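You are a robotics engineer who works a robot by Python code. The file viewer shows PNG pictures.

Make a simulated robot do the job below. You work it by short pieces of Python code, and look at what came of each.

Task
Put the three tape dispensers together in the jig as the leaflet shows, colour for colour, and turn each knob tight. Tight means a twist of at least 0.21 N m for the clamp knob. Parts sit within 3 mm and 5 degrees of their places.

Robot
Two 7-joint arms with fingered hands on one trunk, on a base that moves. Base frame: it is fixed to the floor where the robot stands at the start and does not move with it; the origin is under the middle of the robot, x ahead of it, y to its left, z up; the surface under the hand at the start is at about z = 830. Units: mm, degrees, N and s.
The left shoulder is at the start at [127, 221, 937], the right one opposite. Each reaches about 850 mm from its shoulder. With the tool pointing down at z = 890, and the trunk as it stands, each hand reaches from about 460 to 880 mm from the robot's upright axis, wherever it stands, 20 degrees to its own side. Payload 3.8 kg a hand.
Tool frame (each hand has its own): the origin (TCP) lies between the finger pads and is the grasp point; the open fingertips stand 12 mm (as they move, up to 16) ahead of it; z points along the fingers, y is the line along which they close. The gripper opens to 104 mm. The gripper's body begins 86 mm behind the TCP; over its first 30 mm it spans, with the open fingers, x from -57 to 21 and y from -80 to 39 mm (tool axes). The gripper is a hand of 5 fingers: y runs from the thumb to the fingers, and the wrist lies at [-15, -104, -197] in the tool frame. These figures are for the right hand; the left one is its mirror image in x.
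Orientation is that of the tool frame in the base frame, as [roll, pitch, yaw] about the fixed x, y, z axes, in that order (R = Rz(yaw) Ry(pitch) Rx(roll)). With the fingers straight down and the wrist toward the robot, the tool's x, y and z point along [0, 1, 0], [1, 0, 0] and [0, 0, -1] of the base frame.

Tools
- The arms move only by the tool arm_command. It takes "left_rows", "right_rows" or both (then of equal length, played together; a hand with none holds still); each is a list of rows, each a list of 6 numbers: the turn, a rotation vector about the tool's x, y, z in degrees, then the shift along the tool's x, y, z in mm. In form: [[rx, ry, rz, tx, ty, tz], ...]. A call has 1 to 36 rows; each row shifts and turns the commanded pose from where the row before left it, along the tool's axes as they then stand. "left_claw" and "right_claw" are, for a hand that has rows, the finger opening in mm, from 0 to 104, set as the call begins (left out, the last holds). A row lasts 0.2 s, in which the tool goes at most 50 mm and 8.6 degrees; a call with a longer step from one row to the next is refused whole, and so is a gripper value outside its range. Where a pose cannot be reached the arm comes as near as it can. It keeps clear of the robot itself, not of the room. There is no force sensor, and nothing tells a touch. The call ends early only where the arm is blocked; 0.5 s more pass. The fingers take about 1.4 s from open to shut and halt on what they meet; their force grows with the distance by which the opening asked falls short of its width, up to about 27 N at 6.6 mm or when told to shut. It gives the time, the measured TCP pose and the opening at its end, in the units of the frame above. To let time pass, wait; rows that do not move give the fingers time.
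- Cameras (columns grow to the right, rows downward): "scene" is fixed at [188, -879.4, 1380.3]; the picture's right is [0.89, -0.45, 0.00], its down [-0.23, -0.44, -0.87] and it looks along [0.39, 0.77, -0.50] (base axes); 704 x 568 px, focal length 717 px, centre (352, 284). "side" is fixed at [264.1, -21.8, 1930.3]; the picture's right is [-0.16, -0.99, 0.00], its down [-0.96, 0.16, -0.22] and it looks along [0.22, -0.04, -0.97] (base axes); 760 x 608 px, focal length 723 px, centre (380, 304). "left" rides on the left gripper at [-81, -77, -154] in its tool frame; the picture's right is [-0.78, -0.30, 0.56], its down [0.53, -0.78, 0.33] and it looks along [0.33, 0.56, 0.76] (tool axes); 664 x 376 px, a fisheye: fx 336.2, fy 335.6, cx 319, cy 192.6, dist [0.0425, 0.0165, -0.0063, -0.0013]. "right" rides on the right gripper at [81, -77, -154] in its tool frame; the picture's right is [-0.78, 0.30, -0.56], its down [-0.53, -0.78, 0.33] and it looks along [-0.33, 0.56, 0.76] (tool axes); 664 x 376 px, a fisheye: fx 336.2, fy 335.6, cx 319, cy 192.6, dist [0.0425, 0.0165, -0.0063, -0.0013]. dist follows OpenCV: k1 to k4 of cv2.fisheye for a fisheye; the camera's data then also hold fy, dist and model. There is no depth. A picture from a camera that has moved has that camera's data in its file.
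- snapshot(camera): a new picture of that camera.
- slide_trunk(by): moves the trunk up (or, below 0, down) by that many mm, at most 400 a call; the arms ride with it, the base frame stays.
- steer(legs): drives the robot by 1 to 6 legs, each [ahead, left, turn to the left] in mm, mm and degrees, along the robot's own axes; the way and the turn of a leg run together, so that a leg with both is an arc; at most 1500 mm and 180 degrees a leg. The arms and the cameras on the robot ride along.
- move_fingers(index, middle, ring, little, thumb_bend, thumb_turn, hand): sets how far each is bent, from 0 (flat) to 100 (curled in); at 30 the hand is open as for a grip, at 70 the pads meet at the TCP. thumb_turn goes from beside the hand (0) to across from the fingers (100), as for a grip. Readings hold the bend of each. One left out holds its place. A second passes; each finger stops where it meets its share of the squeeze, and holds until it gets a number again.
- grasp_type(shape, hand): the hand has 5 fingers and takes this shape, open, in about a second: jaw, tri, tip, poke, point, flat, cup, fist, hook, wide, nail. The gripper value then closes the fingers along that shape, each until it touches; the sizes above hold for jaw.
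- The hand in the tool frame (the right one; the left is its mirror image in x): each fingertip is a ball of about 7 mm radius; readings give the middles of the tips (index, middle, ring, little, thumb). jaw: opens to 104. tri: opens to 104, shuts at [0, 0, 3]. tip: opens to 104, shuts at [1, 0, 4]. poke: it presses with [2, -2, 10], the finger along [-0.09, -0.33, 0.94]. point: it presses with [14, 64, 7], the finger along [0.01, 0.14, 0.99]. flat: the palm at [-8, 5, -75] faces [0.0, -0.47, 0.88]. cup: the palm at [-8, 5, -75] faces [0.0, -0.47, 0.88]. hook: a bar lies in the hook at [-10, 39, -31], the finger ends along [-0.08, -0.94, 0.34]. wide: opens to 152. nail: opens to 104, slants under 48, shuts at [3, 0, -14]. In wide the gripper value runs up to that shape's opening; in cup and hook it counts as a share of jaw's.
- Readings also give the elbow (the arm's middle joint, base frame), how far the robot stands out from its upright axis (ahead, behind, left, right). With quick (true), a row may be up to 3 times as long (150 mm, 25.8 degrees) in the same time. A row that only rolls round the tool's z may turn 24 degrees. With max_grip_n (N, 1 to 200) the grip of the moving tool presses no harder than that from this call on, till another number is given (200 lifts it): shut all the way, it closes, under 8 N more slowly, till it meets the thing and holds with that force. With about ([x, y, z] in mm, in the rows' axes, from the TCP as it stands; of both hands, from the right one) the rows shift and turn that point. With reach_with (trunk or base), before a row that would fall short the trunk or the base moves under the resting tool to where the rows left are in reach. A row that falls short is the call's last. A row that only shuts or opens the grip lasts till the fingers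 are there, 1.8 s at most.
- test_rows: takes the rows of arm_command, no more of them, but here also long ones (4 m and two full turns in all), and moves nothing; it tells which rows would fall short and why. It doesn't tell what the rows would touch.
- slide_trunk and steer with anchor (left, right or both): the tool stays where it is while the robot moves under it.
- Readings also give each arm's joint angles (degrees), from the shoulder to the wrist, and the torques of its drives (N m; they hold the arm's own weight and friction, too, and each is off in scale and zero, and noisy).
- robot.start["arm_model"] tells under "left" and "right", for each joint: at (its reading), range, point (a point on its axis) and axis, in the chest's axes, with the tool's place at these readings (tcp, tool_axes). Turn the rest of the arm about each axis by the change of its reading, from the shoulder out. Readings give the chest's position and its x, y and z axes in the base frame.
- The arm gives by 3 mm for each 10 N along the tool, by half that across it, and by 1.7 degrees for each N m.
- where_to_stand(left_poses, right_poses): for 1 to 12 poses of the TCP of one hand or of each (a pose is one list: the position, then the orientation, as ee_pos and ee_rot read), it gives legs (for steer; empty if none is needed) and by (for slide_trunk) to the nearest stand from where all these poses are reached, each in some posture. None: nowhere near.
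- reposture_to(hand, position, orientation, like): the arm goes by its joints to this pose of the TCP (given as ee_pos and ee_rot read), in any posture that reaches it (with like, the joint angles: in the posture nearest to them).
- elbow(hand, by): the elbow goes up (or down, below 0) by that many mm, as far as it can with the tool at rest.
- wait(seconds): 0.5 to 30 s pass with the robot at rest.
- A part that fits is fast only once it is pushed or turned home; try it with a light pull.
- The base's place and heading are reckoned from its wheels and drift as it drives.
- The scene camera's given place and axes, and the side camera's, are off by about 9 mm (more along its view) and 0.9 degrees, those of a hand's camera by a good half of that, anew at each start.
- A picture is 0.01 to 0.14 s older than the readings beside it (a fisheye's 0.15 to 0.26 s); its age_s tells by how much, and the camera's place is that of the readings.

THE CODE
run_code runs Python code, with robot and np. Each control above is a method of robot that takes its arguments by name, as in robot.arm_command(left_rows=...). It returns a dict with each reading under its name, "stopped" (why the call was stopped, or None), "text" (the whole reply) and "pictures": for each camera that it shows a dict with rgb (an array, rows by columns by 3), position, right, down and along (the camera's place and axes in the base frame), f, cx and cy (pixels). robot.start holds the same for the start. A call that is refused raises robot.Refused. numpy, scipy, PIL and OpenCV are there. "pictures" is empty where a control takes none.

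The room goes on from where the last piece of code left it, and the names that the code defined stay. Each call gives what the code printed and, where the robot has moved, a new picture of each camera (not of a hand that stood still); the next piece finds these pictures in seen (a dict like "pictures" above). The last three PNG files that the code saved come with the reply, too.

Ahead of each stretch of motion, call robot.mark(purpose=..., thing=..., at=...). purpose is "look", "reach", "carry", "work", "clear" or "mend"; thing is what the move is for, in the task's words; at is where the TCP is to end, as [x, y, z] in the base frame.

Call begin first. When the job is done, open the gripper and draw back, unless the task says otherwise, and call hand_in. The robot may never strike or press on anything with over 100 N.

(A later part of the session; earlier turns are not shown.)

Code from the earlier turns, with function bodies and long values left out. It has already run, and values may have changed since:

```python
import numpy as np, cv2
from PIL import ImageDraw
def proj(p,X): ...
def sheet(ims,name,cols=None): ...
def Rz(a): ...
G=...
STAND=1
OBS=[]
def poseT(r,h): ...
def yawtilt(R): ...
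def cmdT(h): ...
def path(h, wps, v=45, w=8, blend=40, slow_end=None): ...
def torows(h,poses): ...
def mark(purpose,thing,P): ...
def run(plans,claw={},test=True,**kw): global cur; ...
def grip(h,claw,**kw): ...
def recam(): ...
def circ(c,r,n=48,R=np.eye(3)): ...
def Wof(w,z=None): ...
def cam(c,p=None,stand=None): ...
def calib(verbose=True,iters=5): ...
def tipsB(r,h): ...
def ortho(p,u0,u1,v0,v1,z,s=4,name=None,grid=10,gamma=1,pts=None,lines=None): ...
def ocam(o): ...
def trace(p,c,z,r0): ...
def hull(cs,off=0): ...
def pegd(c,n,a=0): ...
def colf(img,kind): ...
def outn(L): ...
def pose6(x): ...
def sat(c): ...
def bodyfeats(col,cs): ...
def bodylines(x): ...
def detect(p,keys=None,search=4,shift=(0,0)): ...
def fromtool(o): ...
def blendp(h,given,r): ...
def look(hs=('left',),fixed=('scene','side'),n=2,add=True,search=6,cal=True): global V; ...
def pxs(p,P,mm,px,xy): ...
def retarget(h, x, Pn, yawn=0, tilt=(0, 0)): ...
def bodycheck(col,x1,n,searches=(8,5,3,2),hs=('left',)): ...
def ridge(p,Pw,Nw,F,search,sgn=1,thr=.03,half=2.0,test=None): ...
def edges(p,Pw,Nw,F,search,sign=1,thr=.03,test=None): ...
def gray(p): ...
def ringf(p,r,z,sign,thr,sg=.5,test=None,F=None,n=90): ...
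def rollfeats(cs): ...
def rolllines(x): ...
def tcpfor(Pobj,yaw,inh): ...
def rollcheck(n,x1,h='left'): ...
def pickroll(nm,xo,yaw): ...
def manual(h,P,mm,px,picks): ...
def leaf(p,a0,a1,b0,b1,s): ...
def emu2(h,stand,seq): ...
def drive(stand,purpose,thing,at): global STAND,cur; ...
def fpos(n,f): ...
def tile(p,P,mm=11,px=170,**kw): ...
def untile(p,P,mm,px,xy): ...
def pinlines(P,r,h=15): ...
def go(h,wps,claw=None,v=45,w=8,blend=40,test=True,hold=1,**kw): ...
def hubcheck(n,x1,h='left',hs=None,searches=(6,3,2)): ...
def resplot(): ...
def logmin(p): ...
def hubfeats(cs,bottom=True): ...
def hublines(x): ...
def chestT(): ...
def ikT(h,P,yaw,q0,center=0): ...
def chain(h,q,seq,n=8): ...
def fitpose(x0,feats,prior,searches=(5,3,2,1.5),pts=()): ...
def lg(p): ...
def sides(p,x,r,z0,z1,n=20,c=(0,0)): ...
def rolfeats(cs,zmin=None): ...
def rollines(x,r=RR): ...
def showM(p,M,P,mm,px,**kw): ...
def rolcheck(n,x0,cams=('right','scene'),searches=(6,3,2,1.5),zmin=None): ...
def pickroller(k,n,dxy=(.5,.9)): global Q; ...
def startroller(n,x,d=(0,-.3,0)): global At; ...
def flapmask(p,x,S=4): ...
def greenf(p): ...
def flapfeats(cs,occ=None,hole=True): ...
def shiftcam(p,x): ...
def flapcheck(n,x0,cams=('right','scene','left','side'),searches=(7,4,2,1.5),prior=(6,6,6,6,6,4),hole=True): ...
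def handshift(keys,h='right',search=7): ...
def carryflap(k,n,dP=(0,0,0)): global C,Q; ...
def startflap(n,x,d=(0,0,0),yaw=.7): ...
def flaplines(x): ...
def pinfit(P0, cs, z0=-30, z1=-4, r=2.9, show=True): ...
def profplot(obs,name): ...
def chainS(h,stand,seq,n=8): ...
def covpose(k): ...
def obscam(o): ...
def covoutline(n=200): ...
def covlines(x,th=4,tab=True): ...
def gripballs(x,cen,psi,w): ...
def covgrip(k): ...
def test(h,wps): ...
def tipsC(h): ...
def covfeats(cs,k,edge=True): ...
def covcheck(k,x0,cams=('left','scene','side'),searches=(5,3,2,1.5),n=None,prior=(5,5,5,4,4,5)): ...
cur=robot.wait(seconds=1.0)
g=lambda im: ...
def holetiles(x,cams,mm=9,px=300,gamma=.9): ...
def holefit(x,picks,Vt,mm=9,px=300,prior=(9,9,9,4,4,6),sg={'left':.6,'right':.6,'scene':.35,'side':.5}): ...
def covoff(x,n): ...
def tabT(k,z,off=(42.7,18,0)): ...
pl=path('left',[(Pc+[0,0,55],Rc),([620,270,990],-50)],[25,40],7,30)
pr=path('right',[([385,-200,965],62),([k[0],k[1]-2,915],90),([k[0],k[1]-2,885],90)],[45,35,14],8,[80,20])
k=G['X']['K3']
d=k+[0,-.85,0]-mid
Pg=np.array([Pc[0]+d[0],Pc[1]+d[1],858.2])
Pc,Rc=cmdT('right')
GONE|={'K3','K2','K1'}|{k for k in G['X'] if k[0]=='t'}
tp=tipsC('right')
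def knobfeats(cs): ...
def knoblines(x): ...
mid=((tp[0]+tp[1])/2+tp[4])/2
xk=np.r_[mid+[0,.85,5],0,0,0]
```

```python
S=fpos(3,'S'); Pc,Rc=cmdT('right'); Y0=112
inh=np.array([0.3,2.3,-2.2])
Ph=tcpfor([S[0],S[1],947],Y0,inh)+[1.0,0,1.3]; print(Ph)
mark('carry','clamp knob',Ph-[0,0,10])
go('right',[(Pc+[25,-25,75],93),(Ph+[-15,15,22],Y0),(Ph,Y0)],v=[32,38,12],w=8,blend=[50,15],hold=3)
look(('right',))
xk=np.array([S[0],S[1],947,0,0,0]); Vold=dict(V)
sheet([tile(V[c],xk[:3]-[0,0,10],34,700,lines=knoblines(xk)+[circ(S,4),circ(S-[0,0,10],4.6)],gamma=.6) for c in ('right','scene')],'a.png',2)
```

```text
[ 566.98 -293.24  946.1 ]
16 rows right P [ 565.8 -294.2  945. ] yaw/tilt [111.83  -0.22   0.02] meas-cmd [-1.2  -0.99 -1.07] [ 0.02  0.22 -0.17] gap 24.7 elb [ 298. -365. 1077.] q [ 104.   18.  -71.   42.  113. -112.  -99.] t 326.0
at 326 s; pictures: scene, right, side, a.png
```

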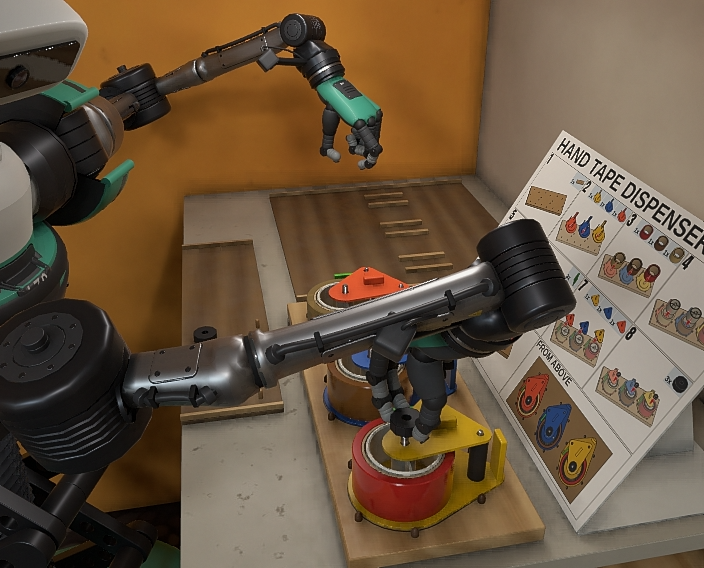

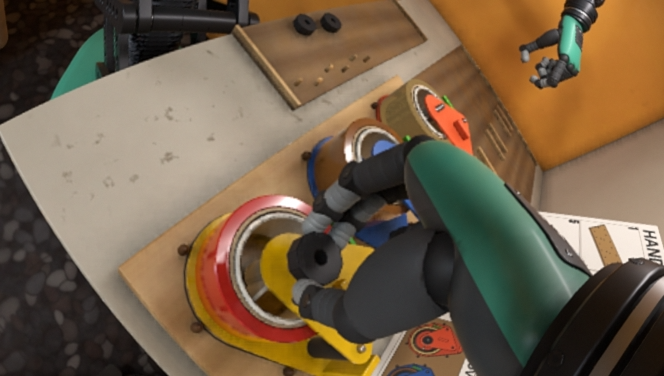

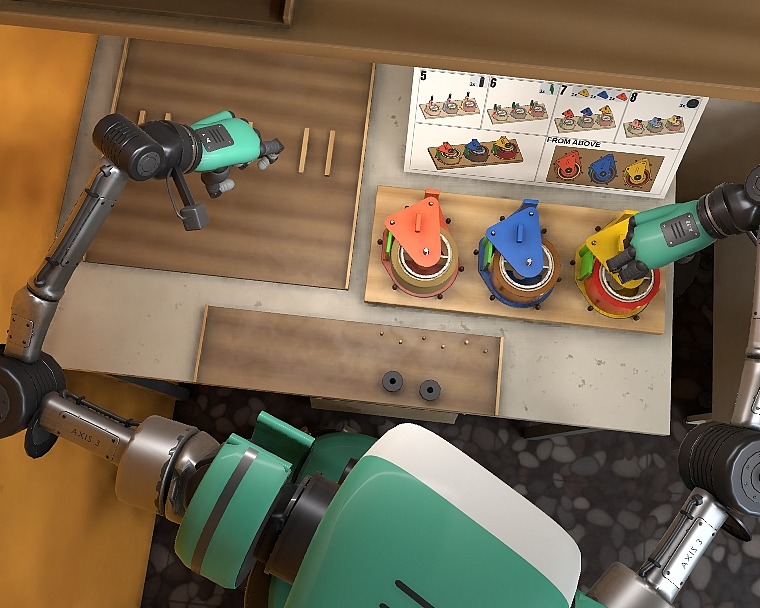

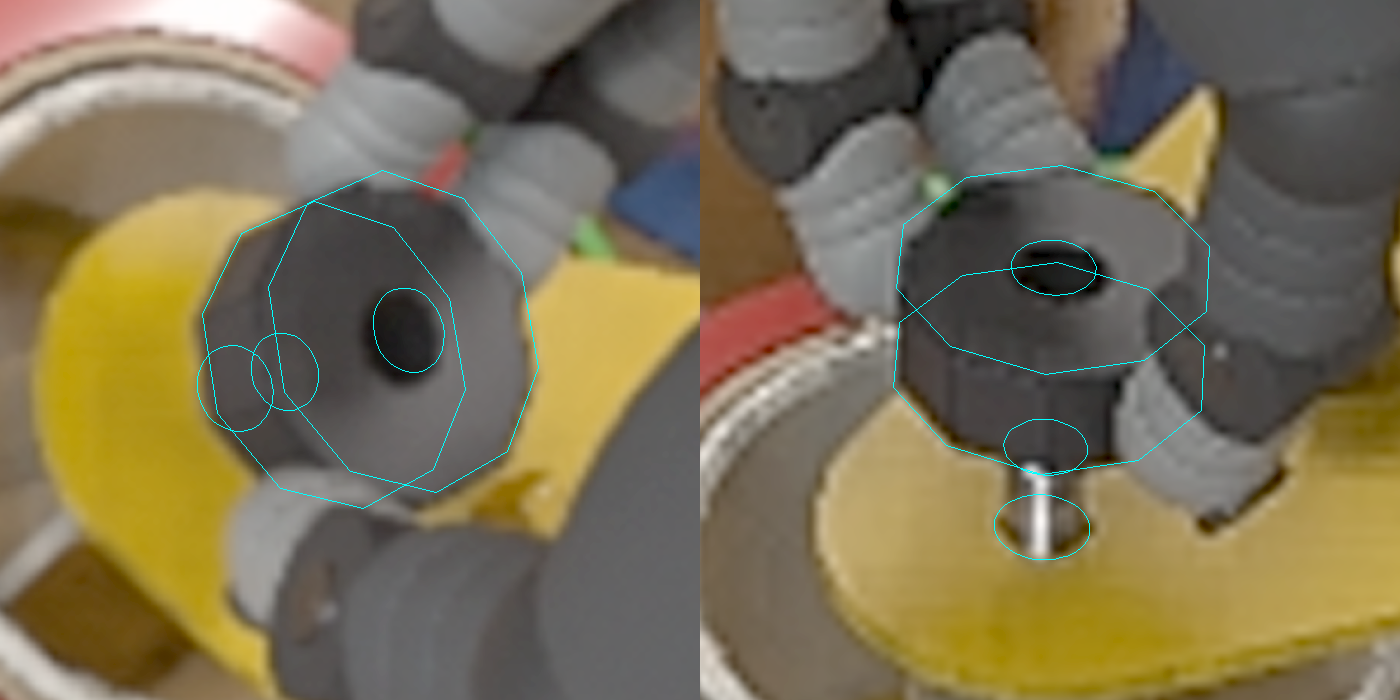

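```python
ks=[k for k in G['X'] if k[0]=='p']
ims=[]; kk=[]
for k in ks:
    uv=proj(V['right'],G['X'][k])
    if 5<uv[0]<659 and 5<uv[1]<371:
        im=tile(V['right'],G['X'][k],10,200,lines=[circ(G['X'][k],3.5)],gamma=.8); ImageDraw.Draw(im).text((3,3),k,fill=(255,255,255)); ims.append(im); kk.append(k)
sheet(ims,'a.png',6)
```

```text
at 326 s; pictures: a.png
```

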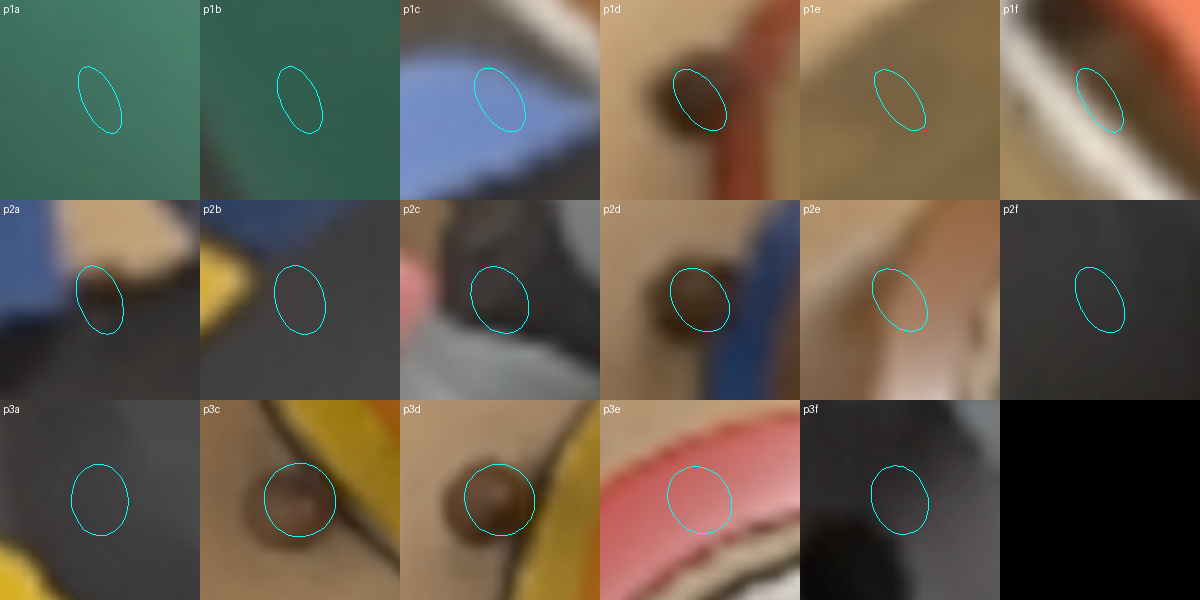

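```python
def manreg(h,picks,Vt,mm=10,px=200):
    d={k:untile(Vt[h],G['X'][k],mm,px,xy) for k,xy in picks.items()}
    o=dict(c=h,stand=STAND,p={k:v for k,v in V['raw'+h].items() if k!='all'},ob=d,n=np.zeros(6)); o['r']=cur; OBS.append(o); V['o'+h]=o
    calib(iters=3); recam()
manreg('right',{'p3c':(92,108),'p3d':(88,103),'p2d':(92,100),'p1d':(92,96)},Vold)
def knobfit(x0,cams=('right','scene'),searches=(3,2,1.5),prior=(3,3,3,4,4,1),show=True,n=None):
    cs=[V[c] for c in cams]
    def feats(x):
        out=[]; P,R=pose6(x)
        for p in cs:
            Lg=lg(p); out.append(ringf(p,4.1,0,1,.05,sg=.35,F=Lg,n=28))
            cv_=(p['position']-P)@R; L=circ([0,0,0],14.9,60)[:-1]; N=L/14.9; near=((cv_-L)*N).sum(1)>0
            out.append((p,L-np.where(near,12,0)[:,None]*[0,0,1.],N,Lg,1,.15,None,.9))
        return out
    x,M=fitpose(np.array(x0,float),feats,np.array(prior,float),searches=searches); P,R=pose6(x); L=[circ(P,4.1,32,R),circ(P,14.9,48,R),circ(P-12*R[:,2],14.9,48,R)]
    if n: 
        S=fpos(n,'S'); print('bottom off',(P-16.2*R[:,2]-S).round(2)); L.append(circ(S,4))
    if show: sheet([showM(p,M,P-[0,0,10],34,700,lines=L,gamma=.6) for p in cs],'a.png',2)
    return x
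xk=knobfit(xk,n=3)
```

```text
rms 1.0 E [-0.77  5.53  5.75 -0.57  0.02 -0.41] [-0.48 -1.73  0.95  0.62  0.4  -0.16] z 5.62 W [ 0.21  1.12 -0.24] sd 1.018954802811926 [0.42 0.78 0.07] last n [ 0.13 -0.03  1.08 -0.01  0.08  0.06]
fit [ 565.14 -289.26  945.04  -23.51   14.24   -0.02] sd [0.47 0.72 0.74 2.05 2.97 1.  ] n [1, 1, 19, 1] med 0.45
bottom off [-3.59 -4.44  5.67]
at 326 s; pictures: a.png
```

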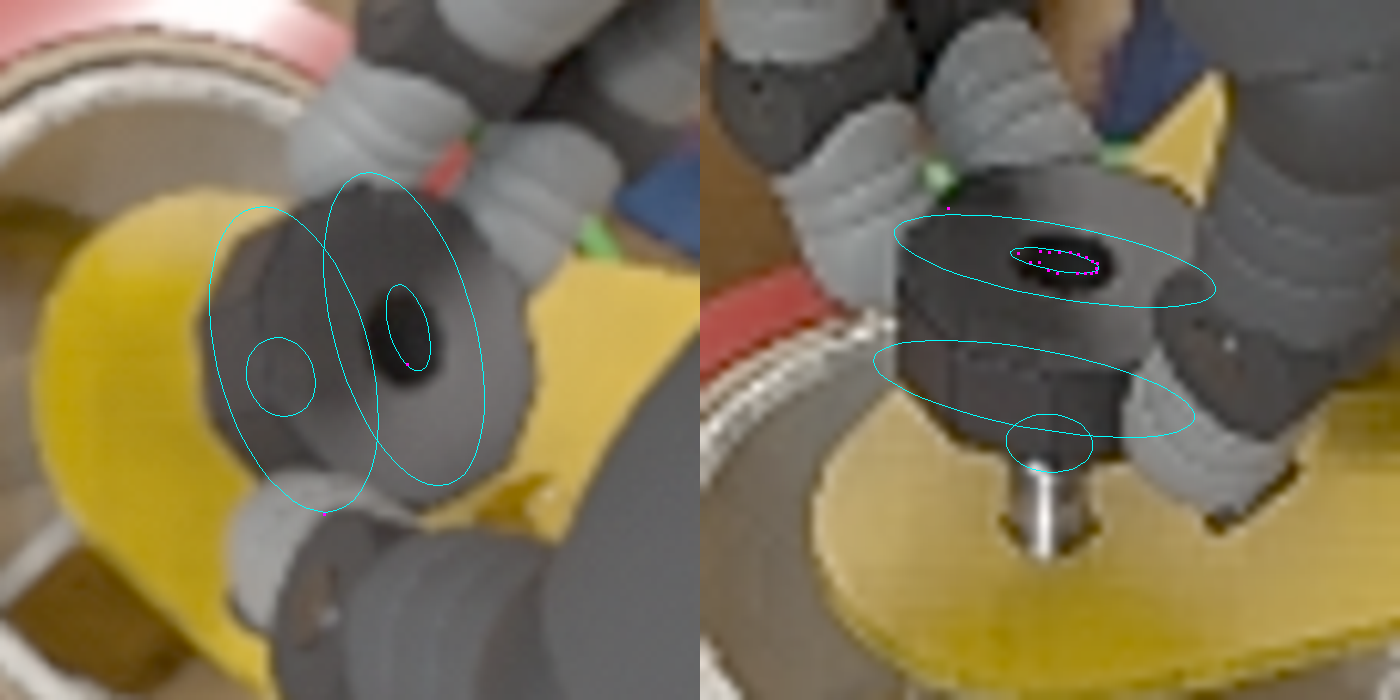

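```python
def knobfit(x0,cams=('right','scene'),searches=(3,2,1.5),prior=(3,3,3,3,3,1),show=True,n=None):
    cs=[V[c] for c in cams]
    def feats(x):
        out=[]; P,R=pose6(x)
        for p in cs:
            Lg=lg(p); out.append(ringf(p,4.2,0,-1,.04,sg=.35,F=Lg,n=28))
            cv_=(p['position']-P)@R; L=circ([0,0,0],14.9,60)[:-1]; N=L/14.9; near=((cv_-L)*N).sum(1)>0
            out.append((p,L-np.where(near,12,0)[:,None]*[0,0,1.],N,Lg,-1,.12,None,.9))
        return out
    x,M=fitpose(np.array(x0,float),feats,np.array(prior,float),searches=searches); P,R=pose6(x); L=[circ(P,4.2,32,R),circ(P,14.9,48,R),circ(P-12*R[:,2],14.9,48,R)]
    if n: 
        S=fpos(n,'S'); print('bottom off',(P-16.2*R[:,2]-S).round(2)); L.append(circ(S,4))
    if show: sheet([showM(p,M,P-[0,0,10],34,700,lines=L,gamma=.6) for p in cs],'a.png',2)
    return x
xk=knobfit([S[0],S[1],947,0,0,0],n=3)
```

```text
fit [ 565.17 -291.66  946.74    0.4    -1.37    0.  ] sd [0.13 0.27 0.36 0.91 1.01 1.  ] n [28, 49, 28, 42] med 0.46
bottom off [ 0.71 -0.32  5.55]
at 326 s; pictures: a.png
```

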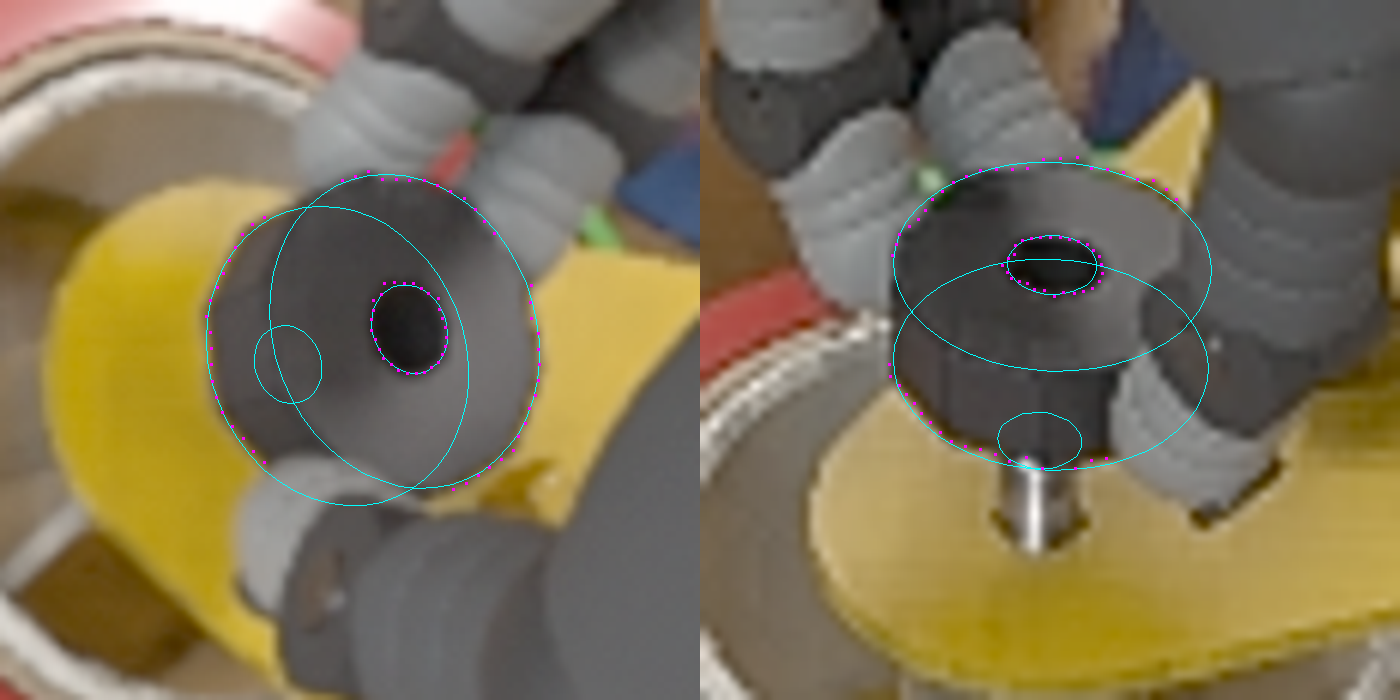

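```python
Pc,Rc=cmdT('right'); Pn=Pc+[-.55,.35,0]
print(cur['right_joint torques'])
mark('carry','clamp knob',Pn-[0,0,9.5])
run({'right':[(Pn+[0,0,-dz],Rc) for dz in (1.5,3.8,6,8,9.5,9.5)]}); print(cur['right_joint torques'])
look(('right',),add=False)
xk=knobfit(xk-[0,0,8.5,0,0,0],n=3)
```

```text
[17.84, 0.04, 5.32, 1.78, 0.65, -0.17, 0.02]
6 rows right P [ 565.7 -293.2  935.2] yaw/tilt [111.82  -0.22   0.02] meas-cmd [-0.7  -0.42 -1.37] [ 0.02  0.22 -0.17] gap 23.6 elb [ 297. -370. 1070.] q [ 102.   18.  -71.   43.  113. -111.  -99.] t 327.3
[17.74, -0.09, 5.28, 1.52, 0.52, -0.15, 0.0]
fit [ 564.76 -293.06  938.54    1.     -1.38    0.  ] sd [0.13 0.27 0.35 0.9  0.95 1.  ] n [28, 49, 28, 41] med 0.39
bottom off [ 0.3  -1.56 -2.65]
at 327 s; pictures: scene, right, side, a.png
```

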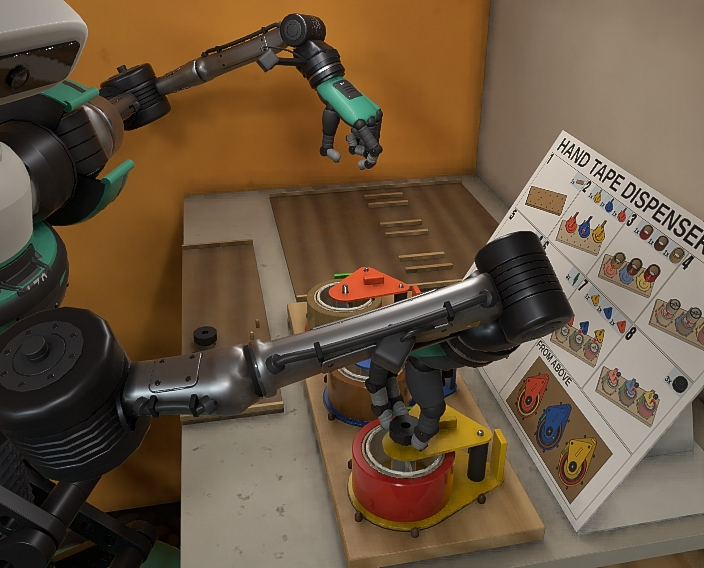

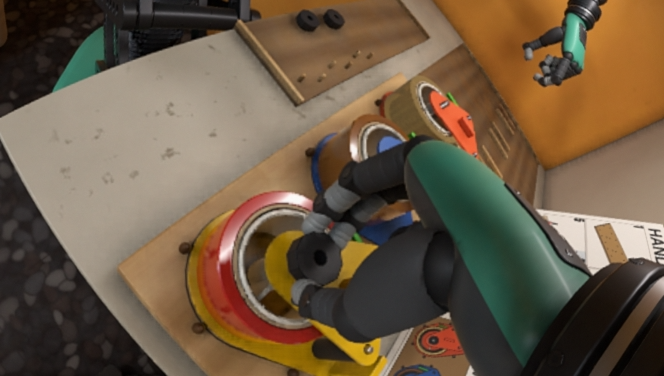

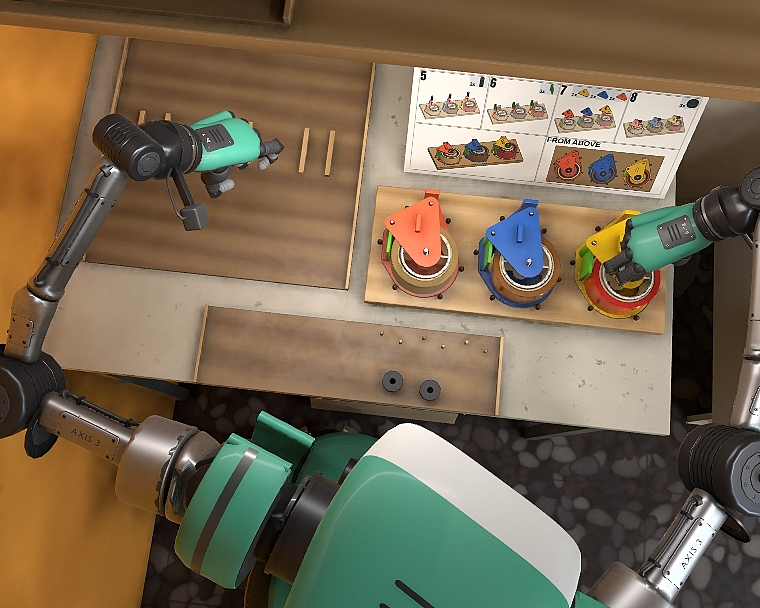

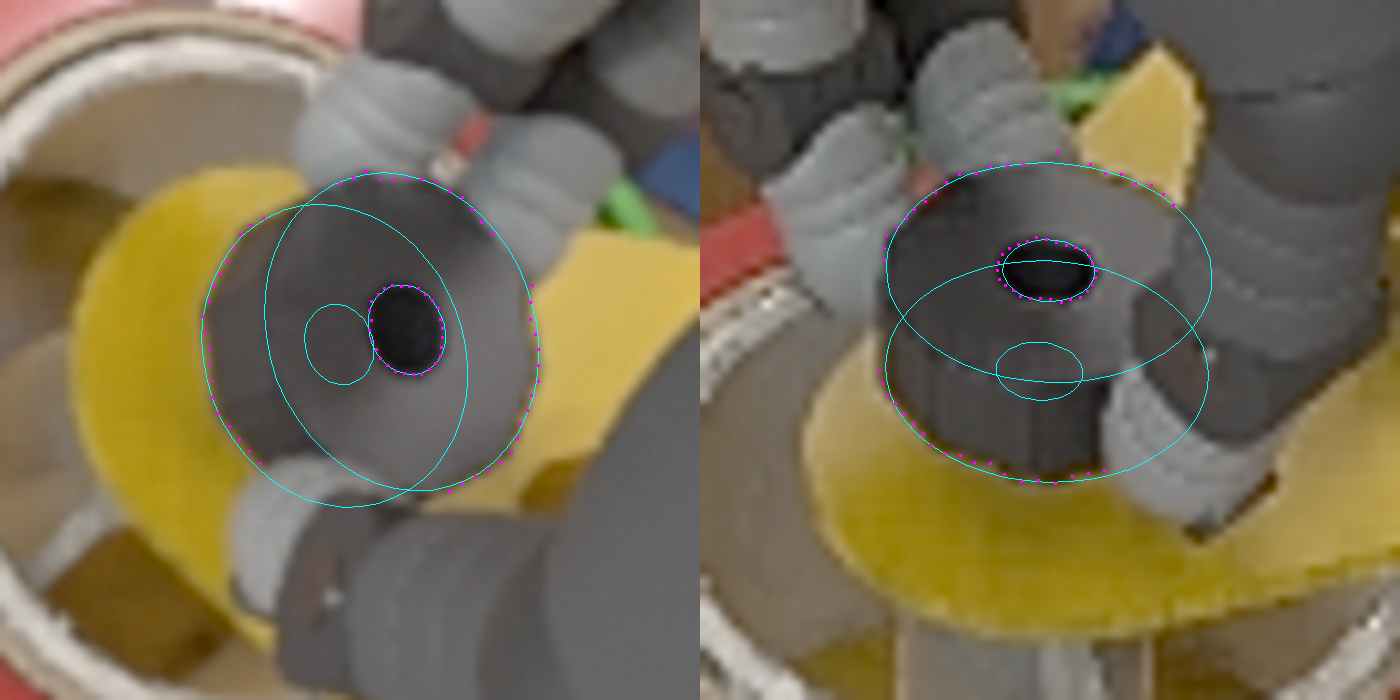

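```python
def knobz(n,z0,cams=('scene',),show=True):
    S=fpos(n,'S'); return knobfit([S[0],S[1],z0,0,0,0],cams=cams,prior=(.3,.1,3,.1,.1,1),show=show)
knobz(3,937.3,show=False)
Pc,Rc=cmdT('right')
run({'right':[(Pc+[0,0,-dz],Rc) for dz in (1.2,2.4,3.2,3.2)]}); print(cur['right_joint torques'],cur['right_fingertips'])
look(('right',),add=False)
xk=knobz(3,935)
```

```text
fit [ 565.13 -291.23  937.08    0.01   -0.01   -0.  ] sd [0.19 0.1  0.16 0.1  0.1  1.  ] n [28, 42] med 0.4
4 rows right P [ 565.3 -293.8  932.1] yaw/tilt [111.92  -0.22   0.02] meas-cmd [-1.14 -1.06 -1.27] [ 0.02  0.22 -0.07] gap 23.5 elb [ 295. -368. 1066.] q [ 102.   19.  -71.   44.  113. -111.  -99.] t 328.2
[17.32, 0.55, 5.7, 1.85, 0.59, -0.05, 0.07] [[7.5, 18.8, 3.9], [-9.3, 19.4, 2.8], [-24.7, -5.8, -65.2], [-37.4, -4.7, -70.6], [-1.0, -18.7, 2.8]]
fit [ 564.78 -291.22  934.38    0.      0.     -0.  ] sd [0.14 0.1  0.15 0.1  0.1  1.  ] n [28, 43] med 0.37
at 328 s; pictures: scene, side, a.png
```

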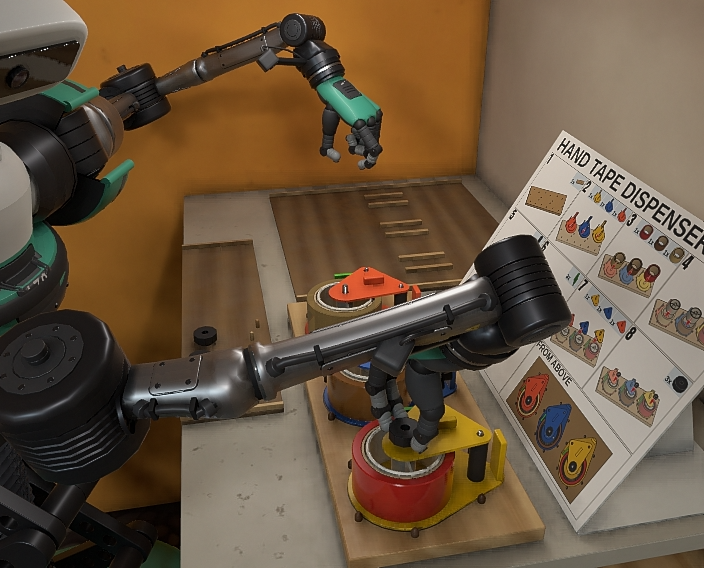

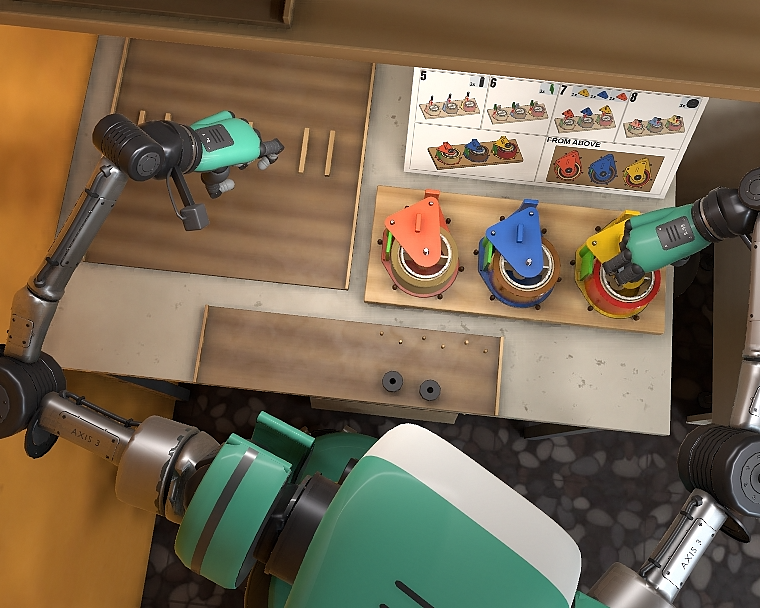

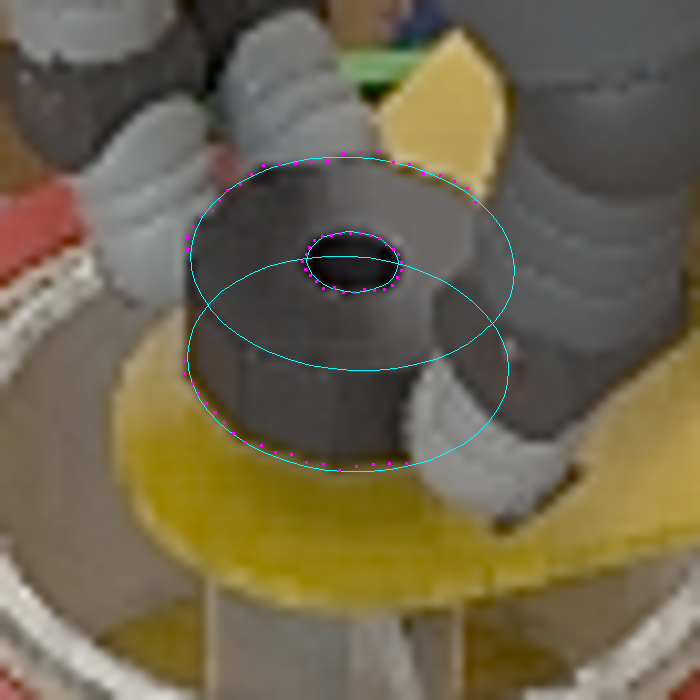

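```python
Pc,Rc=cmdT('right')
run({'right':[(Pc+[0,0,-dz],Rc) for dz in (1.2,2.2,2.6,2.6)]}); print(cur['right_joint torques'],cur['right_fingertips'])
look(('right',),add=False)
xk=knobz(3,933)
```

```text
4 rows right P [ 565.  -291.6  931.8] yaw/tilt [111.92  -0.13   0.06] meas-cmd [-1.44  1.14  1.03] [ 0.06  0.13 -0.07] gap 23.8 elb [ 295. -368. 1066.] q [ 102.   19.  -71.   44.  112. -111.  -99.] t 329.1
[15.72, -0.44, 4.14, 1.23, 0.37, -0.02, 0.0] [[7.5, 18.8, 3.9], [-9.3, 19.4, 2.8], [-24.7, -5.8, -65.2], [-37.4, -4.7, -70.6], [-1.0, -18.7, 2.8]]
fit [ 564.75 -291.22  934.38    0.      0.      0.  ] sd [0.16 0.1  0.16 0.1  0.1  1.  ] n [28, 43] med 0.41
at 329 s; pictures: scene, side, a.png
```

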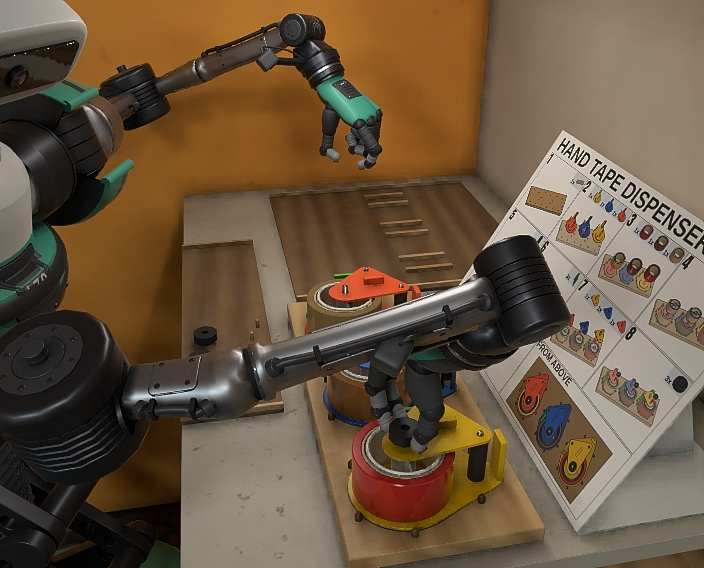

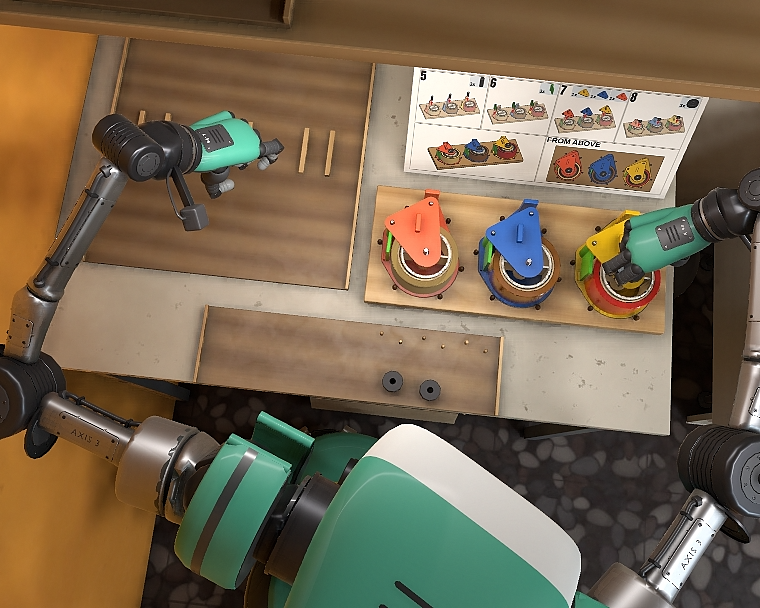

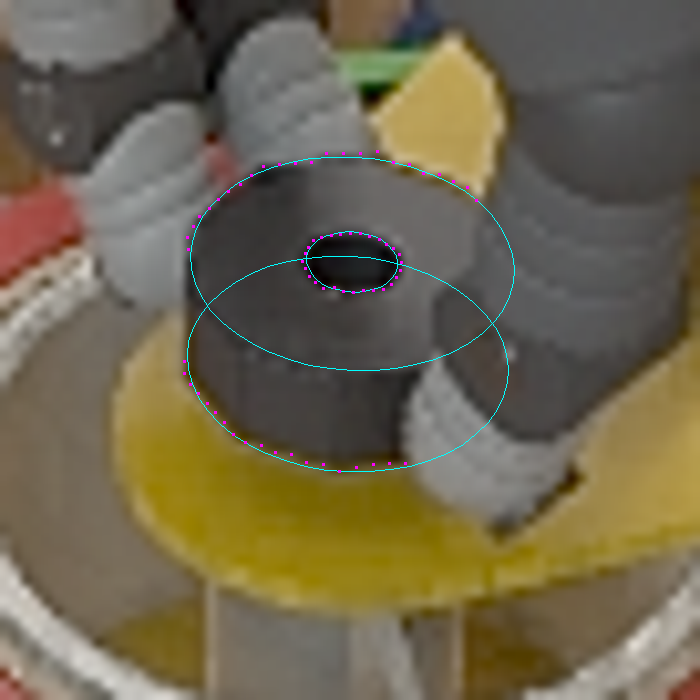

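```python
def inhand(h='right',ztop=None):
    Vs=V[h]; V[h]=cam(h,V['raw'+h]); P,R=poseT(cur,h)
    x=knobfit(np.r_[P+R@[0,2,-2.5],0,0,0],cams=(h,),prior=(3,3,.8,2,2,1),show=False); V[h]=Vs
    return R.T@(x[:3]-P),x
print(inhand())
Pc,Rc=cmdT('right'); print(Pc,yawtilt(Rc))
def arc(P0,R0,ax,dyaw,dz=0,w=8.3,corr=(0,0,0)):
    # turn about the vertical through the tool point ax
    n=int(np.ceil(abs(dyaw)/w+.6)); st=np.ones(n); st[0]=.7; st[-1]=.7; s=np.cumsum(st)/st.sum(); C=P0+R0@np.array(ax,float)
    return [(C+np.array(corr)*t+[0,0,dz*t]+Rz(dyaw*t)@(P0-C),Rz(dyaw*t)@R0) for t in s]
for end in (-50,-70,-90,-110):
    p=arc(Pc,Rc,[0,2,0],end-112)
    print(end,len(p),robot.test_rows(right_rows=torows('right',p))['text'][:300])
```

```text
fit [ 564.21 -290.48  934.83    1.9    -0.21   -0.  ] sd [0.25 0.52 0.77 1.23 0.99 1.  ] n [28, 50] med 0.43
(array([ 0.27,  1.33, -3.01]), array([ 564.21, -290.48,  934.83,    1.9 ,   -0.21,   -0.  ]))
[ 566.39 -292.75  930.79] [111.99   0.     0.  ]
-50 21 every row is in reach
right fingertips at the last pose, as now bent (base frame): [[479.0, -445.0, 920.0], [463.0, -452.0, 921.0], [439.0, -437.0, 989.0], [428.0, -442.0, 995.0], [455.0, -414.0, 921.0]]
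-70 23 every row is in reach
right fingertips at the last pose, as now bent (base frame): [[474.0, -449.0, 920.0], [457.0, -450.0, 921.0], [439.0, -428.0, 989.0], [427.0, -429.0, 995.0], [462.0, -412.0, 921.0]]
-90 25 every row is in reach
right fingertips at the last pose, as now bent (base frame): [[468.0, -451.0, 920.0], [451.0, -447.0, 921.0], [442.0, -419.0, 989.0], [431.0, -416.0, 995.0], [469.0, -412.0, 921.0]]
-110 28 every row is in reach
right fingertips at the last pose, as now bent (base frame): [[461.0, -451.0, 920.0], [448.0, -441.0, 921.0], [448.0, -412.0, 989.0], [439.0, -405.0, 995.0], [476.0, -415.0, 921.0]]
at 329 s; pictures: scene, side
```

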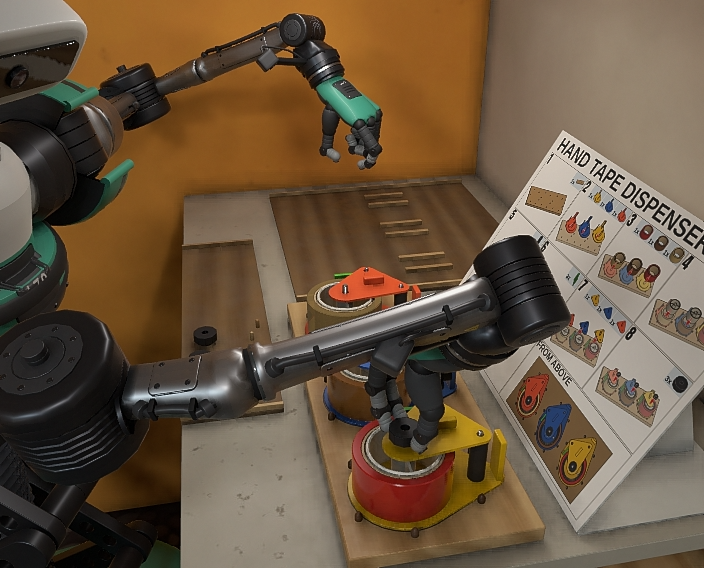

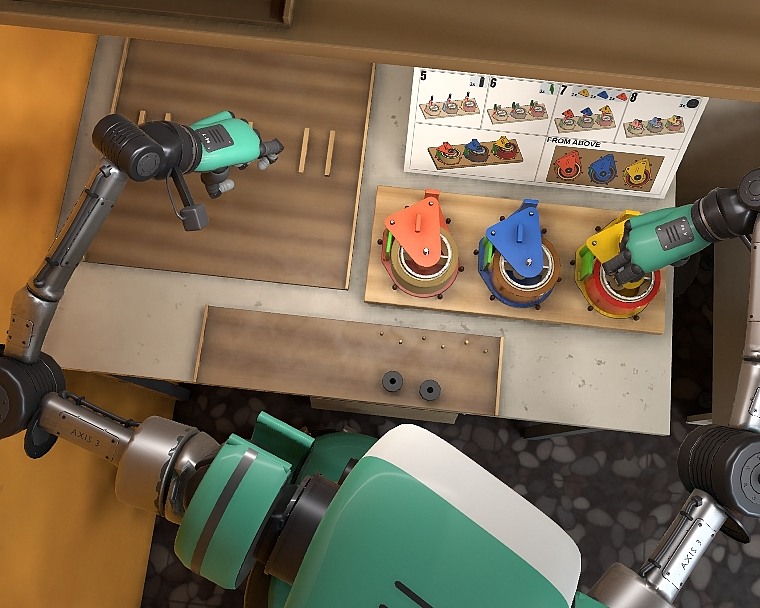

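```python
AX=[0.1,1.5,0]
Pc,Rc=cmdT('right')
mark('work','clamp knob',Pc)
run({'right':arc(Pc,Rc,AX,-112,dz=.4)}); print(cur['right_joint torques'],cur['right_fingertips'])
look(('right',),add=False)
xk=knobz(3,934,show=False); print(inhand())
S=fpos(3,'S')
sheet([tile(V[c],S+[15,0,0],60,700,lines=knoblines(xk)+covlines(np.r_[S[:2],915,0,0,-.8],0),gamma=.6) for c in ('right','scene')],'a.png',2)
```

```text
15 rows right P [ 563.3 -291.2  930.9] yaw/tilt [-0.18  0.3   0.2 ] meas-cmd [-0.95  0.25 -0.27] [ 0.2  -0.3  -0.17] gap 25.0 elb [ 180. -468. 1066.] q [102.  49. -79. 105.  70. -69.  37.] t 332.6
[12.13, 0.35, 6.96, 0.07, -0.28, 0.39, 0.05] [[7.5, 18.8, 3.9], [-9.3, 19.4, 2.8], [-24.7, -5.8, -65.2], [-37.4, -4.7, -70.6], [-0.7, -19.1, 2.8]]
fit [ 565.   -291.22  934.23    0.01    0.     -0.  ] sd [0.14 0.1  0.16 0.1  0.1  1.  ] n [28, 38] med 0.49
fit [ 564.81 -291.59  933.01    0.08   -1.55    0.  ] sd [0.44 0.46 0.87 1.15 1.54 1.  ] n [24, 45] med 0.56
(array([-0.33,  1.53, -2.09]), array([ 564.81, -291.59,  933.01,    0.08,   -1.55,    0.  ]))
at 333 s; pictures: scene, right, side, a.png
```

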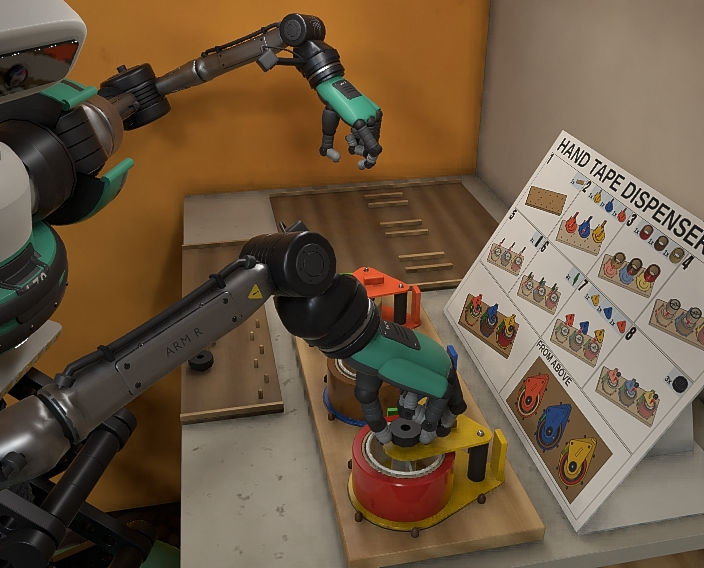

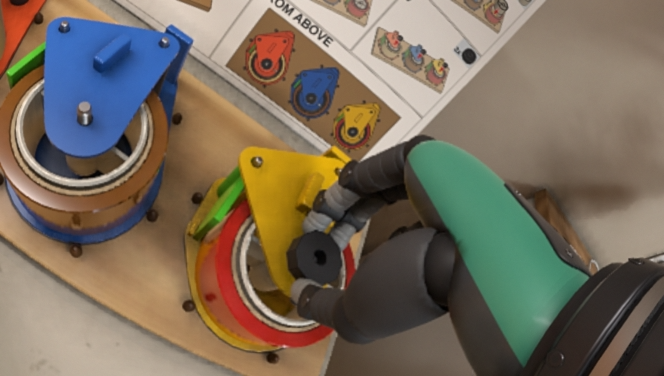

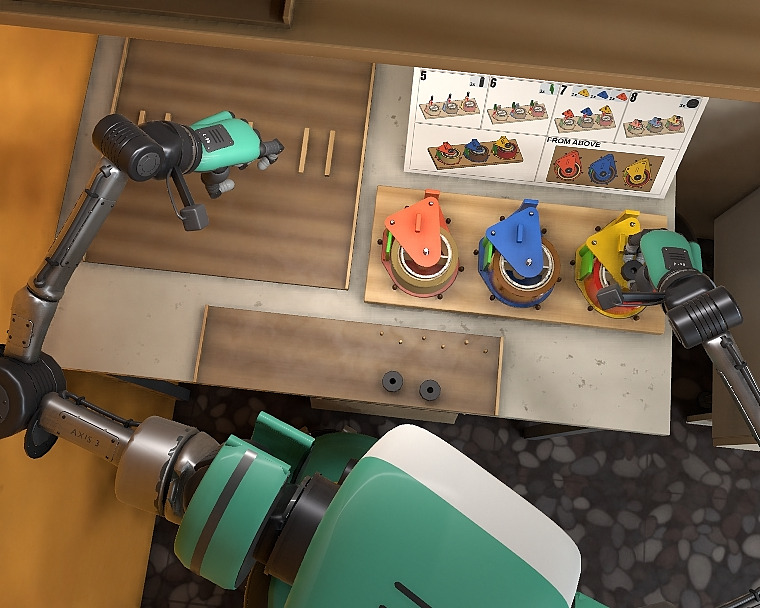

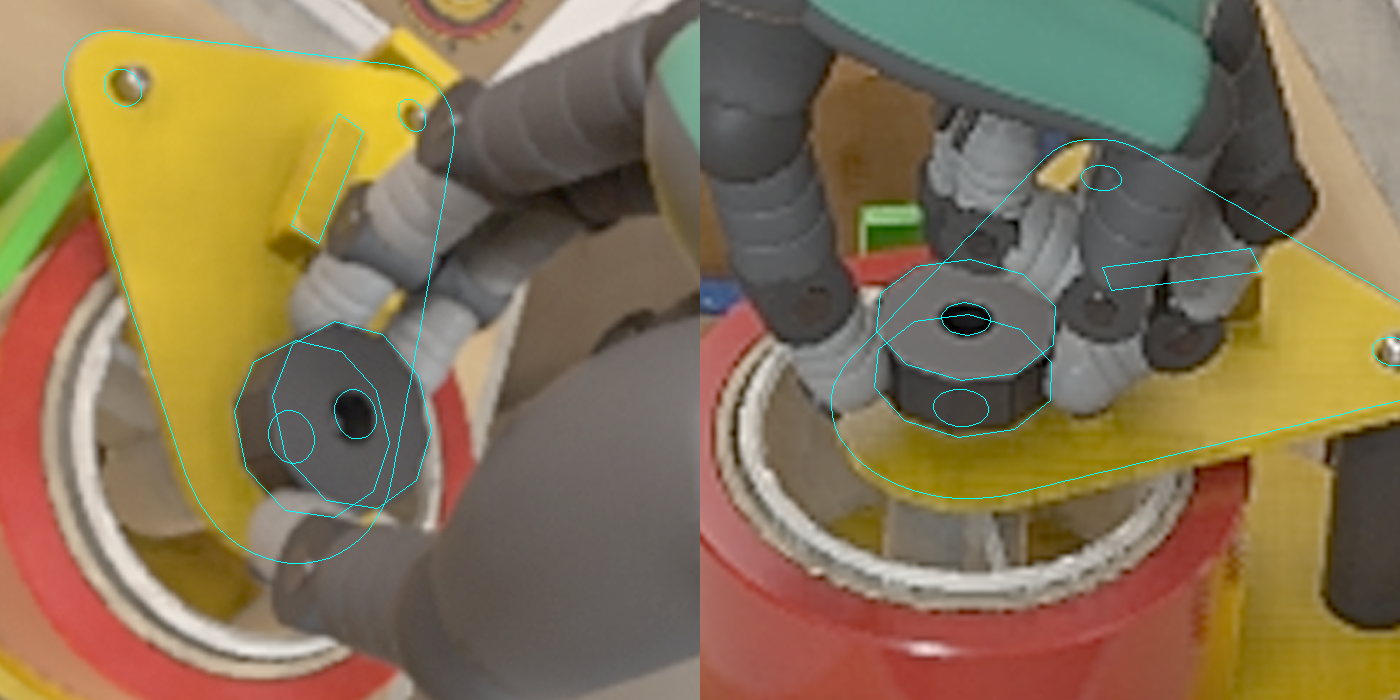

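```python
def decfit(x0,cams=('right',),prior=(.8,.8,.8,1,1),show=True,R_=15.35,Vs=None):
    Vs=Vs or V; cs=[Vs[c] for c in cams]; best=None
    a=np.radians(np.arange(11)*36.); D=np.c_[R_*np.cos(a),R_*np.sin(a),0*a]
    t=np.linspace(.08,.92,6); L=np.concatenate([D[i]+(D[i+1]-D[i])*t[:,None] for i in range(10)]); am=np.repeat(a[:10]+np.radians(18),6); N=np.c_[np.cos(am),np.sin(am),0*am]
    def feats(x):
        out=[]; P,R=pose6(x)
        for p in cs:
            Lg=lg(p); out.append(ringf(p,4.2,0,-1,.04,sg=.35,F=Lg,n=28))
            cv_=(p['position']-P)@R; near=((cv_-L)*N).sum(1)>0
            out.append((p,L-np.where(near,12,0)[:,None]*[0,0,1.],N,Lg,-1,.10,None,.3))
        return out
    import io,contextlib; res=[]
    for y in range(0,36,6):
        with contextlib.redirect_stdout(io.StringIO()): x,M=fitpose(np.r_[x0[:5],y],feats,np.r_[prior,20.],searches=(2,1.5))
        P,R=pose6(x); e=np.concatenate([((proj(p,Pm@R.T+P)-e)*nn).sum(1)/sg for p,Pm,e,nn,sg in M]); res.append((np.log1p(e**2).mean(),x,M))
    res.sort(key=lambda r:r[0]); c,x,M=res[0]
    print('dec',x[:5].round(2),'phase',round(x[5]%36,1),'cost',[(round(r[0],2),round(r[1][5]%36)) for r in res])
    if show: sheet([showM(p,M,x[:3]-[0,0,6],26,600,lines=knobl(x,R_),gamma=.6) for p in cs],'a.png',2)
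    return x
def knobl(x,R_=15.35):
    P,R=pose6(x); a=np.radians(np.arange(11)*36.); D=np.c_[R_*np.cos(a),R_*np.sin(a),0*a]
    return [circ(P,4.2,32,R),D@R.T+P,(D-[0,0,12])@R.T+P]
xd0=decfit(xk,('right','scene'),show=False); y0=yawtilt(poseT(cur,'right')[1])[0]
Pc,Rc=cmdT('right')
run({'right':arc(Pc,Rc,AX,-105,dz=-.3)}); print(cur['right_joint torques'],cur['right_fingertips'])
look(('right',),add=False)
xk=knobz(3,934,show=False); print(inhand())
xd1=decfit(xk,('right','scene')); y1=yawtilt(poseT(cur,'right')[1])[0]
print('in-hand phase',(xd0[5]-y0)%36,(xd1[5]-y1)%36)
```

```text
dec [ 564.88 -290.99  934.46    1.6     1.86] phase 30.2 cost [(np.float64(0.83), 30), (np.float64(0.83), 31), (np.float64(0.87), 30), (np.float64(0.9), 32), (np.float64(0.97), 27), (np.float64(1.24), 13)]
14 rows right P [ 564.8 -291.   931.6] yaw/tilt [-105.28    0.07   -0.12] meas-cmd [-1.24 -1.11  0.73] [-0.12 -0.07 -0.27] gap 23.5 elb [ 295. -353. 1137.] q [ 120.   16. -103.   75.   82. -115.  136.] t 335.8
[14.5, 1.71, 5.42, -2.24, -0.79, -0.37, 0.16] [[7.5, 18.8, 3.9], [-9.3, 19.4, 2.8], [-24.7, -5.8, -65.2], [-37.4, -4.7, -70.6], [-1.2, -18.9, 3.5]]
fit [ 566.22 -291.22  932.84    0.      0.      0.  ] sd [0.19 0.1  0.25 0.1  0.1  1.  ] n [16, 7] med 0.55
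fit [ 564.45 -292.74  933.71   -0.44    2.24    0.  ] sd [0.59 0.33 0.9  1.4  1.49 1.  ] n [23, 38] med 0.46
(array([ 0.12,  1.73, -2.09]), array([ 564.45, -292.74,  933.71,   -0.44,    2.24,    0.  ]))
dec [ 566.41 -291.63  933.59   -1.5    14.6 ] phase 3.3 cost [(np.float64(1.0), 3), (np.float64(1.02), 21), (np.float64(1.12), 7), (np.float64(1.13), 23), (np.float64(1.14), 25), (np.float64(1.15), 27)]
in-hand phase 30.37980835236839 0.5720783706705248
at 336 s; pictures: scene, right, side, a.png
```

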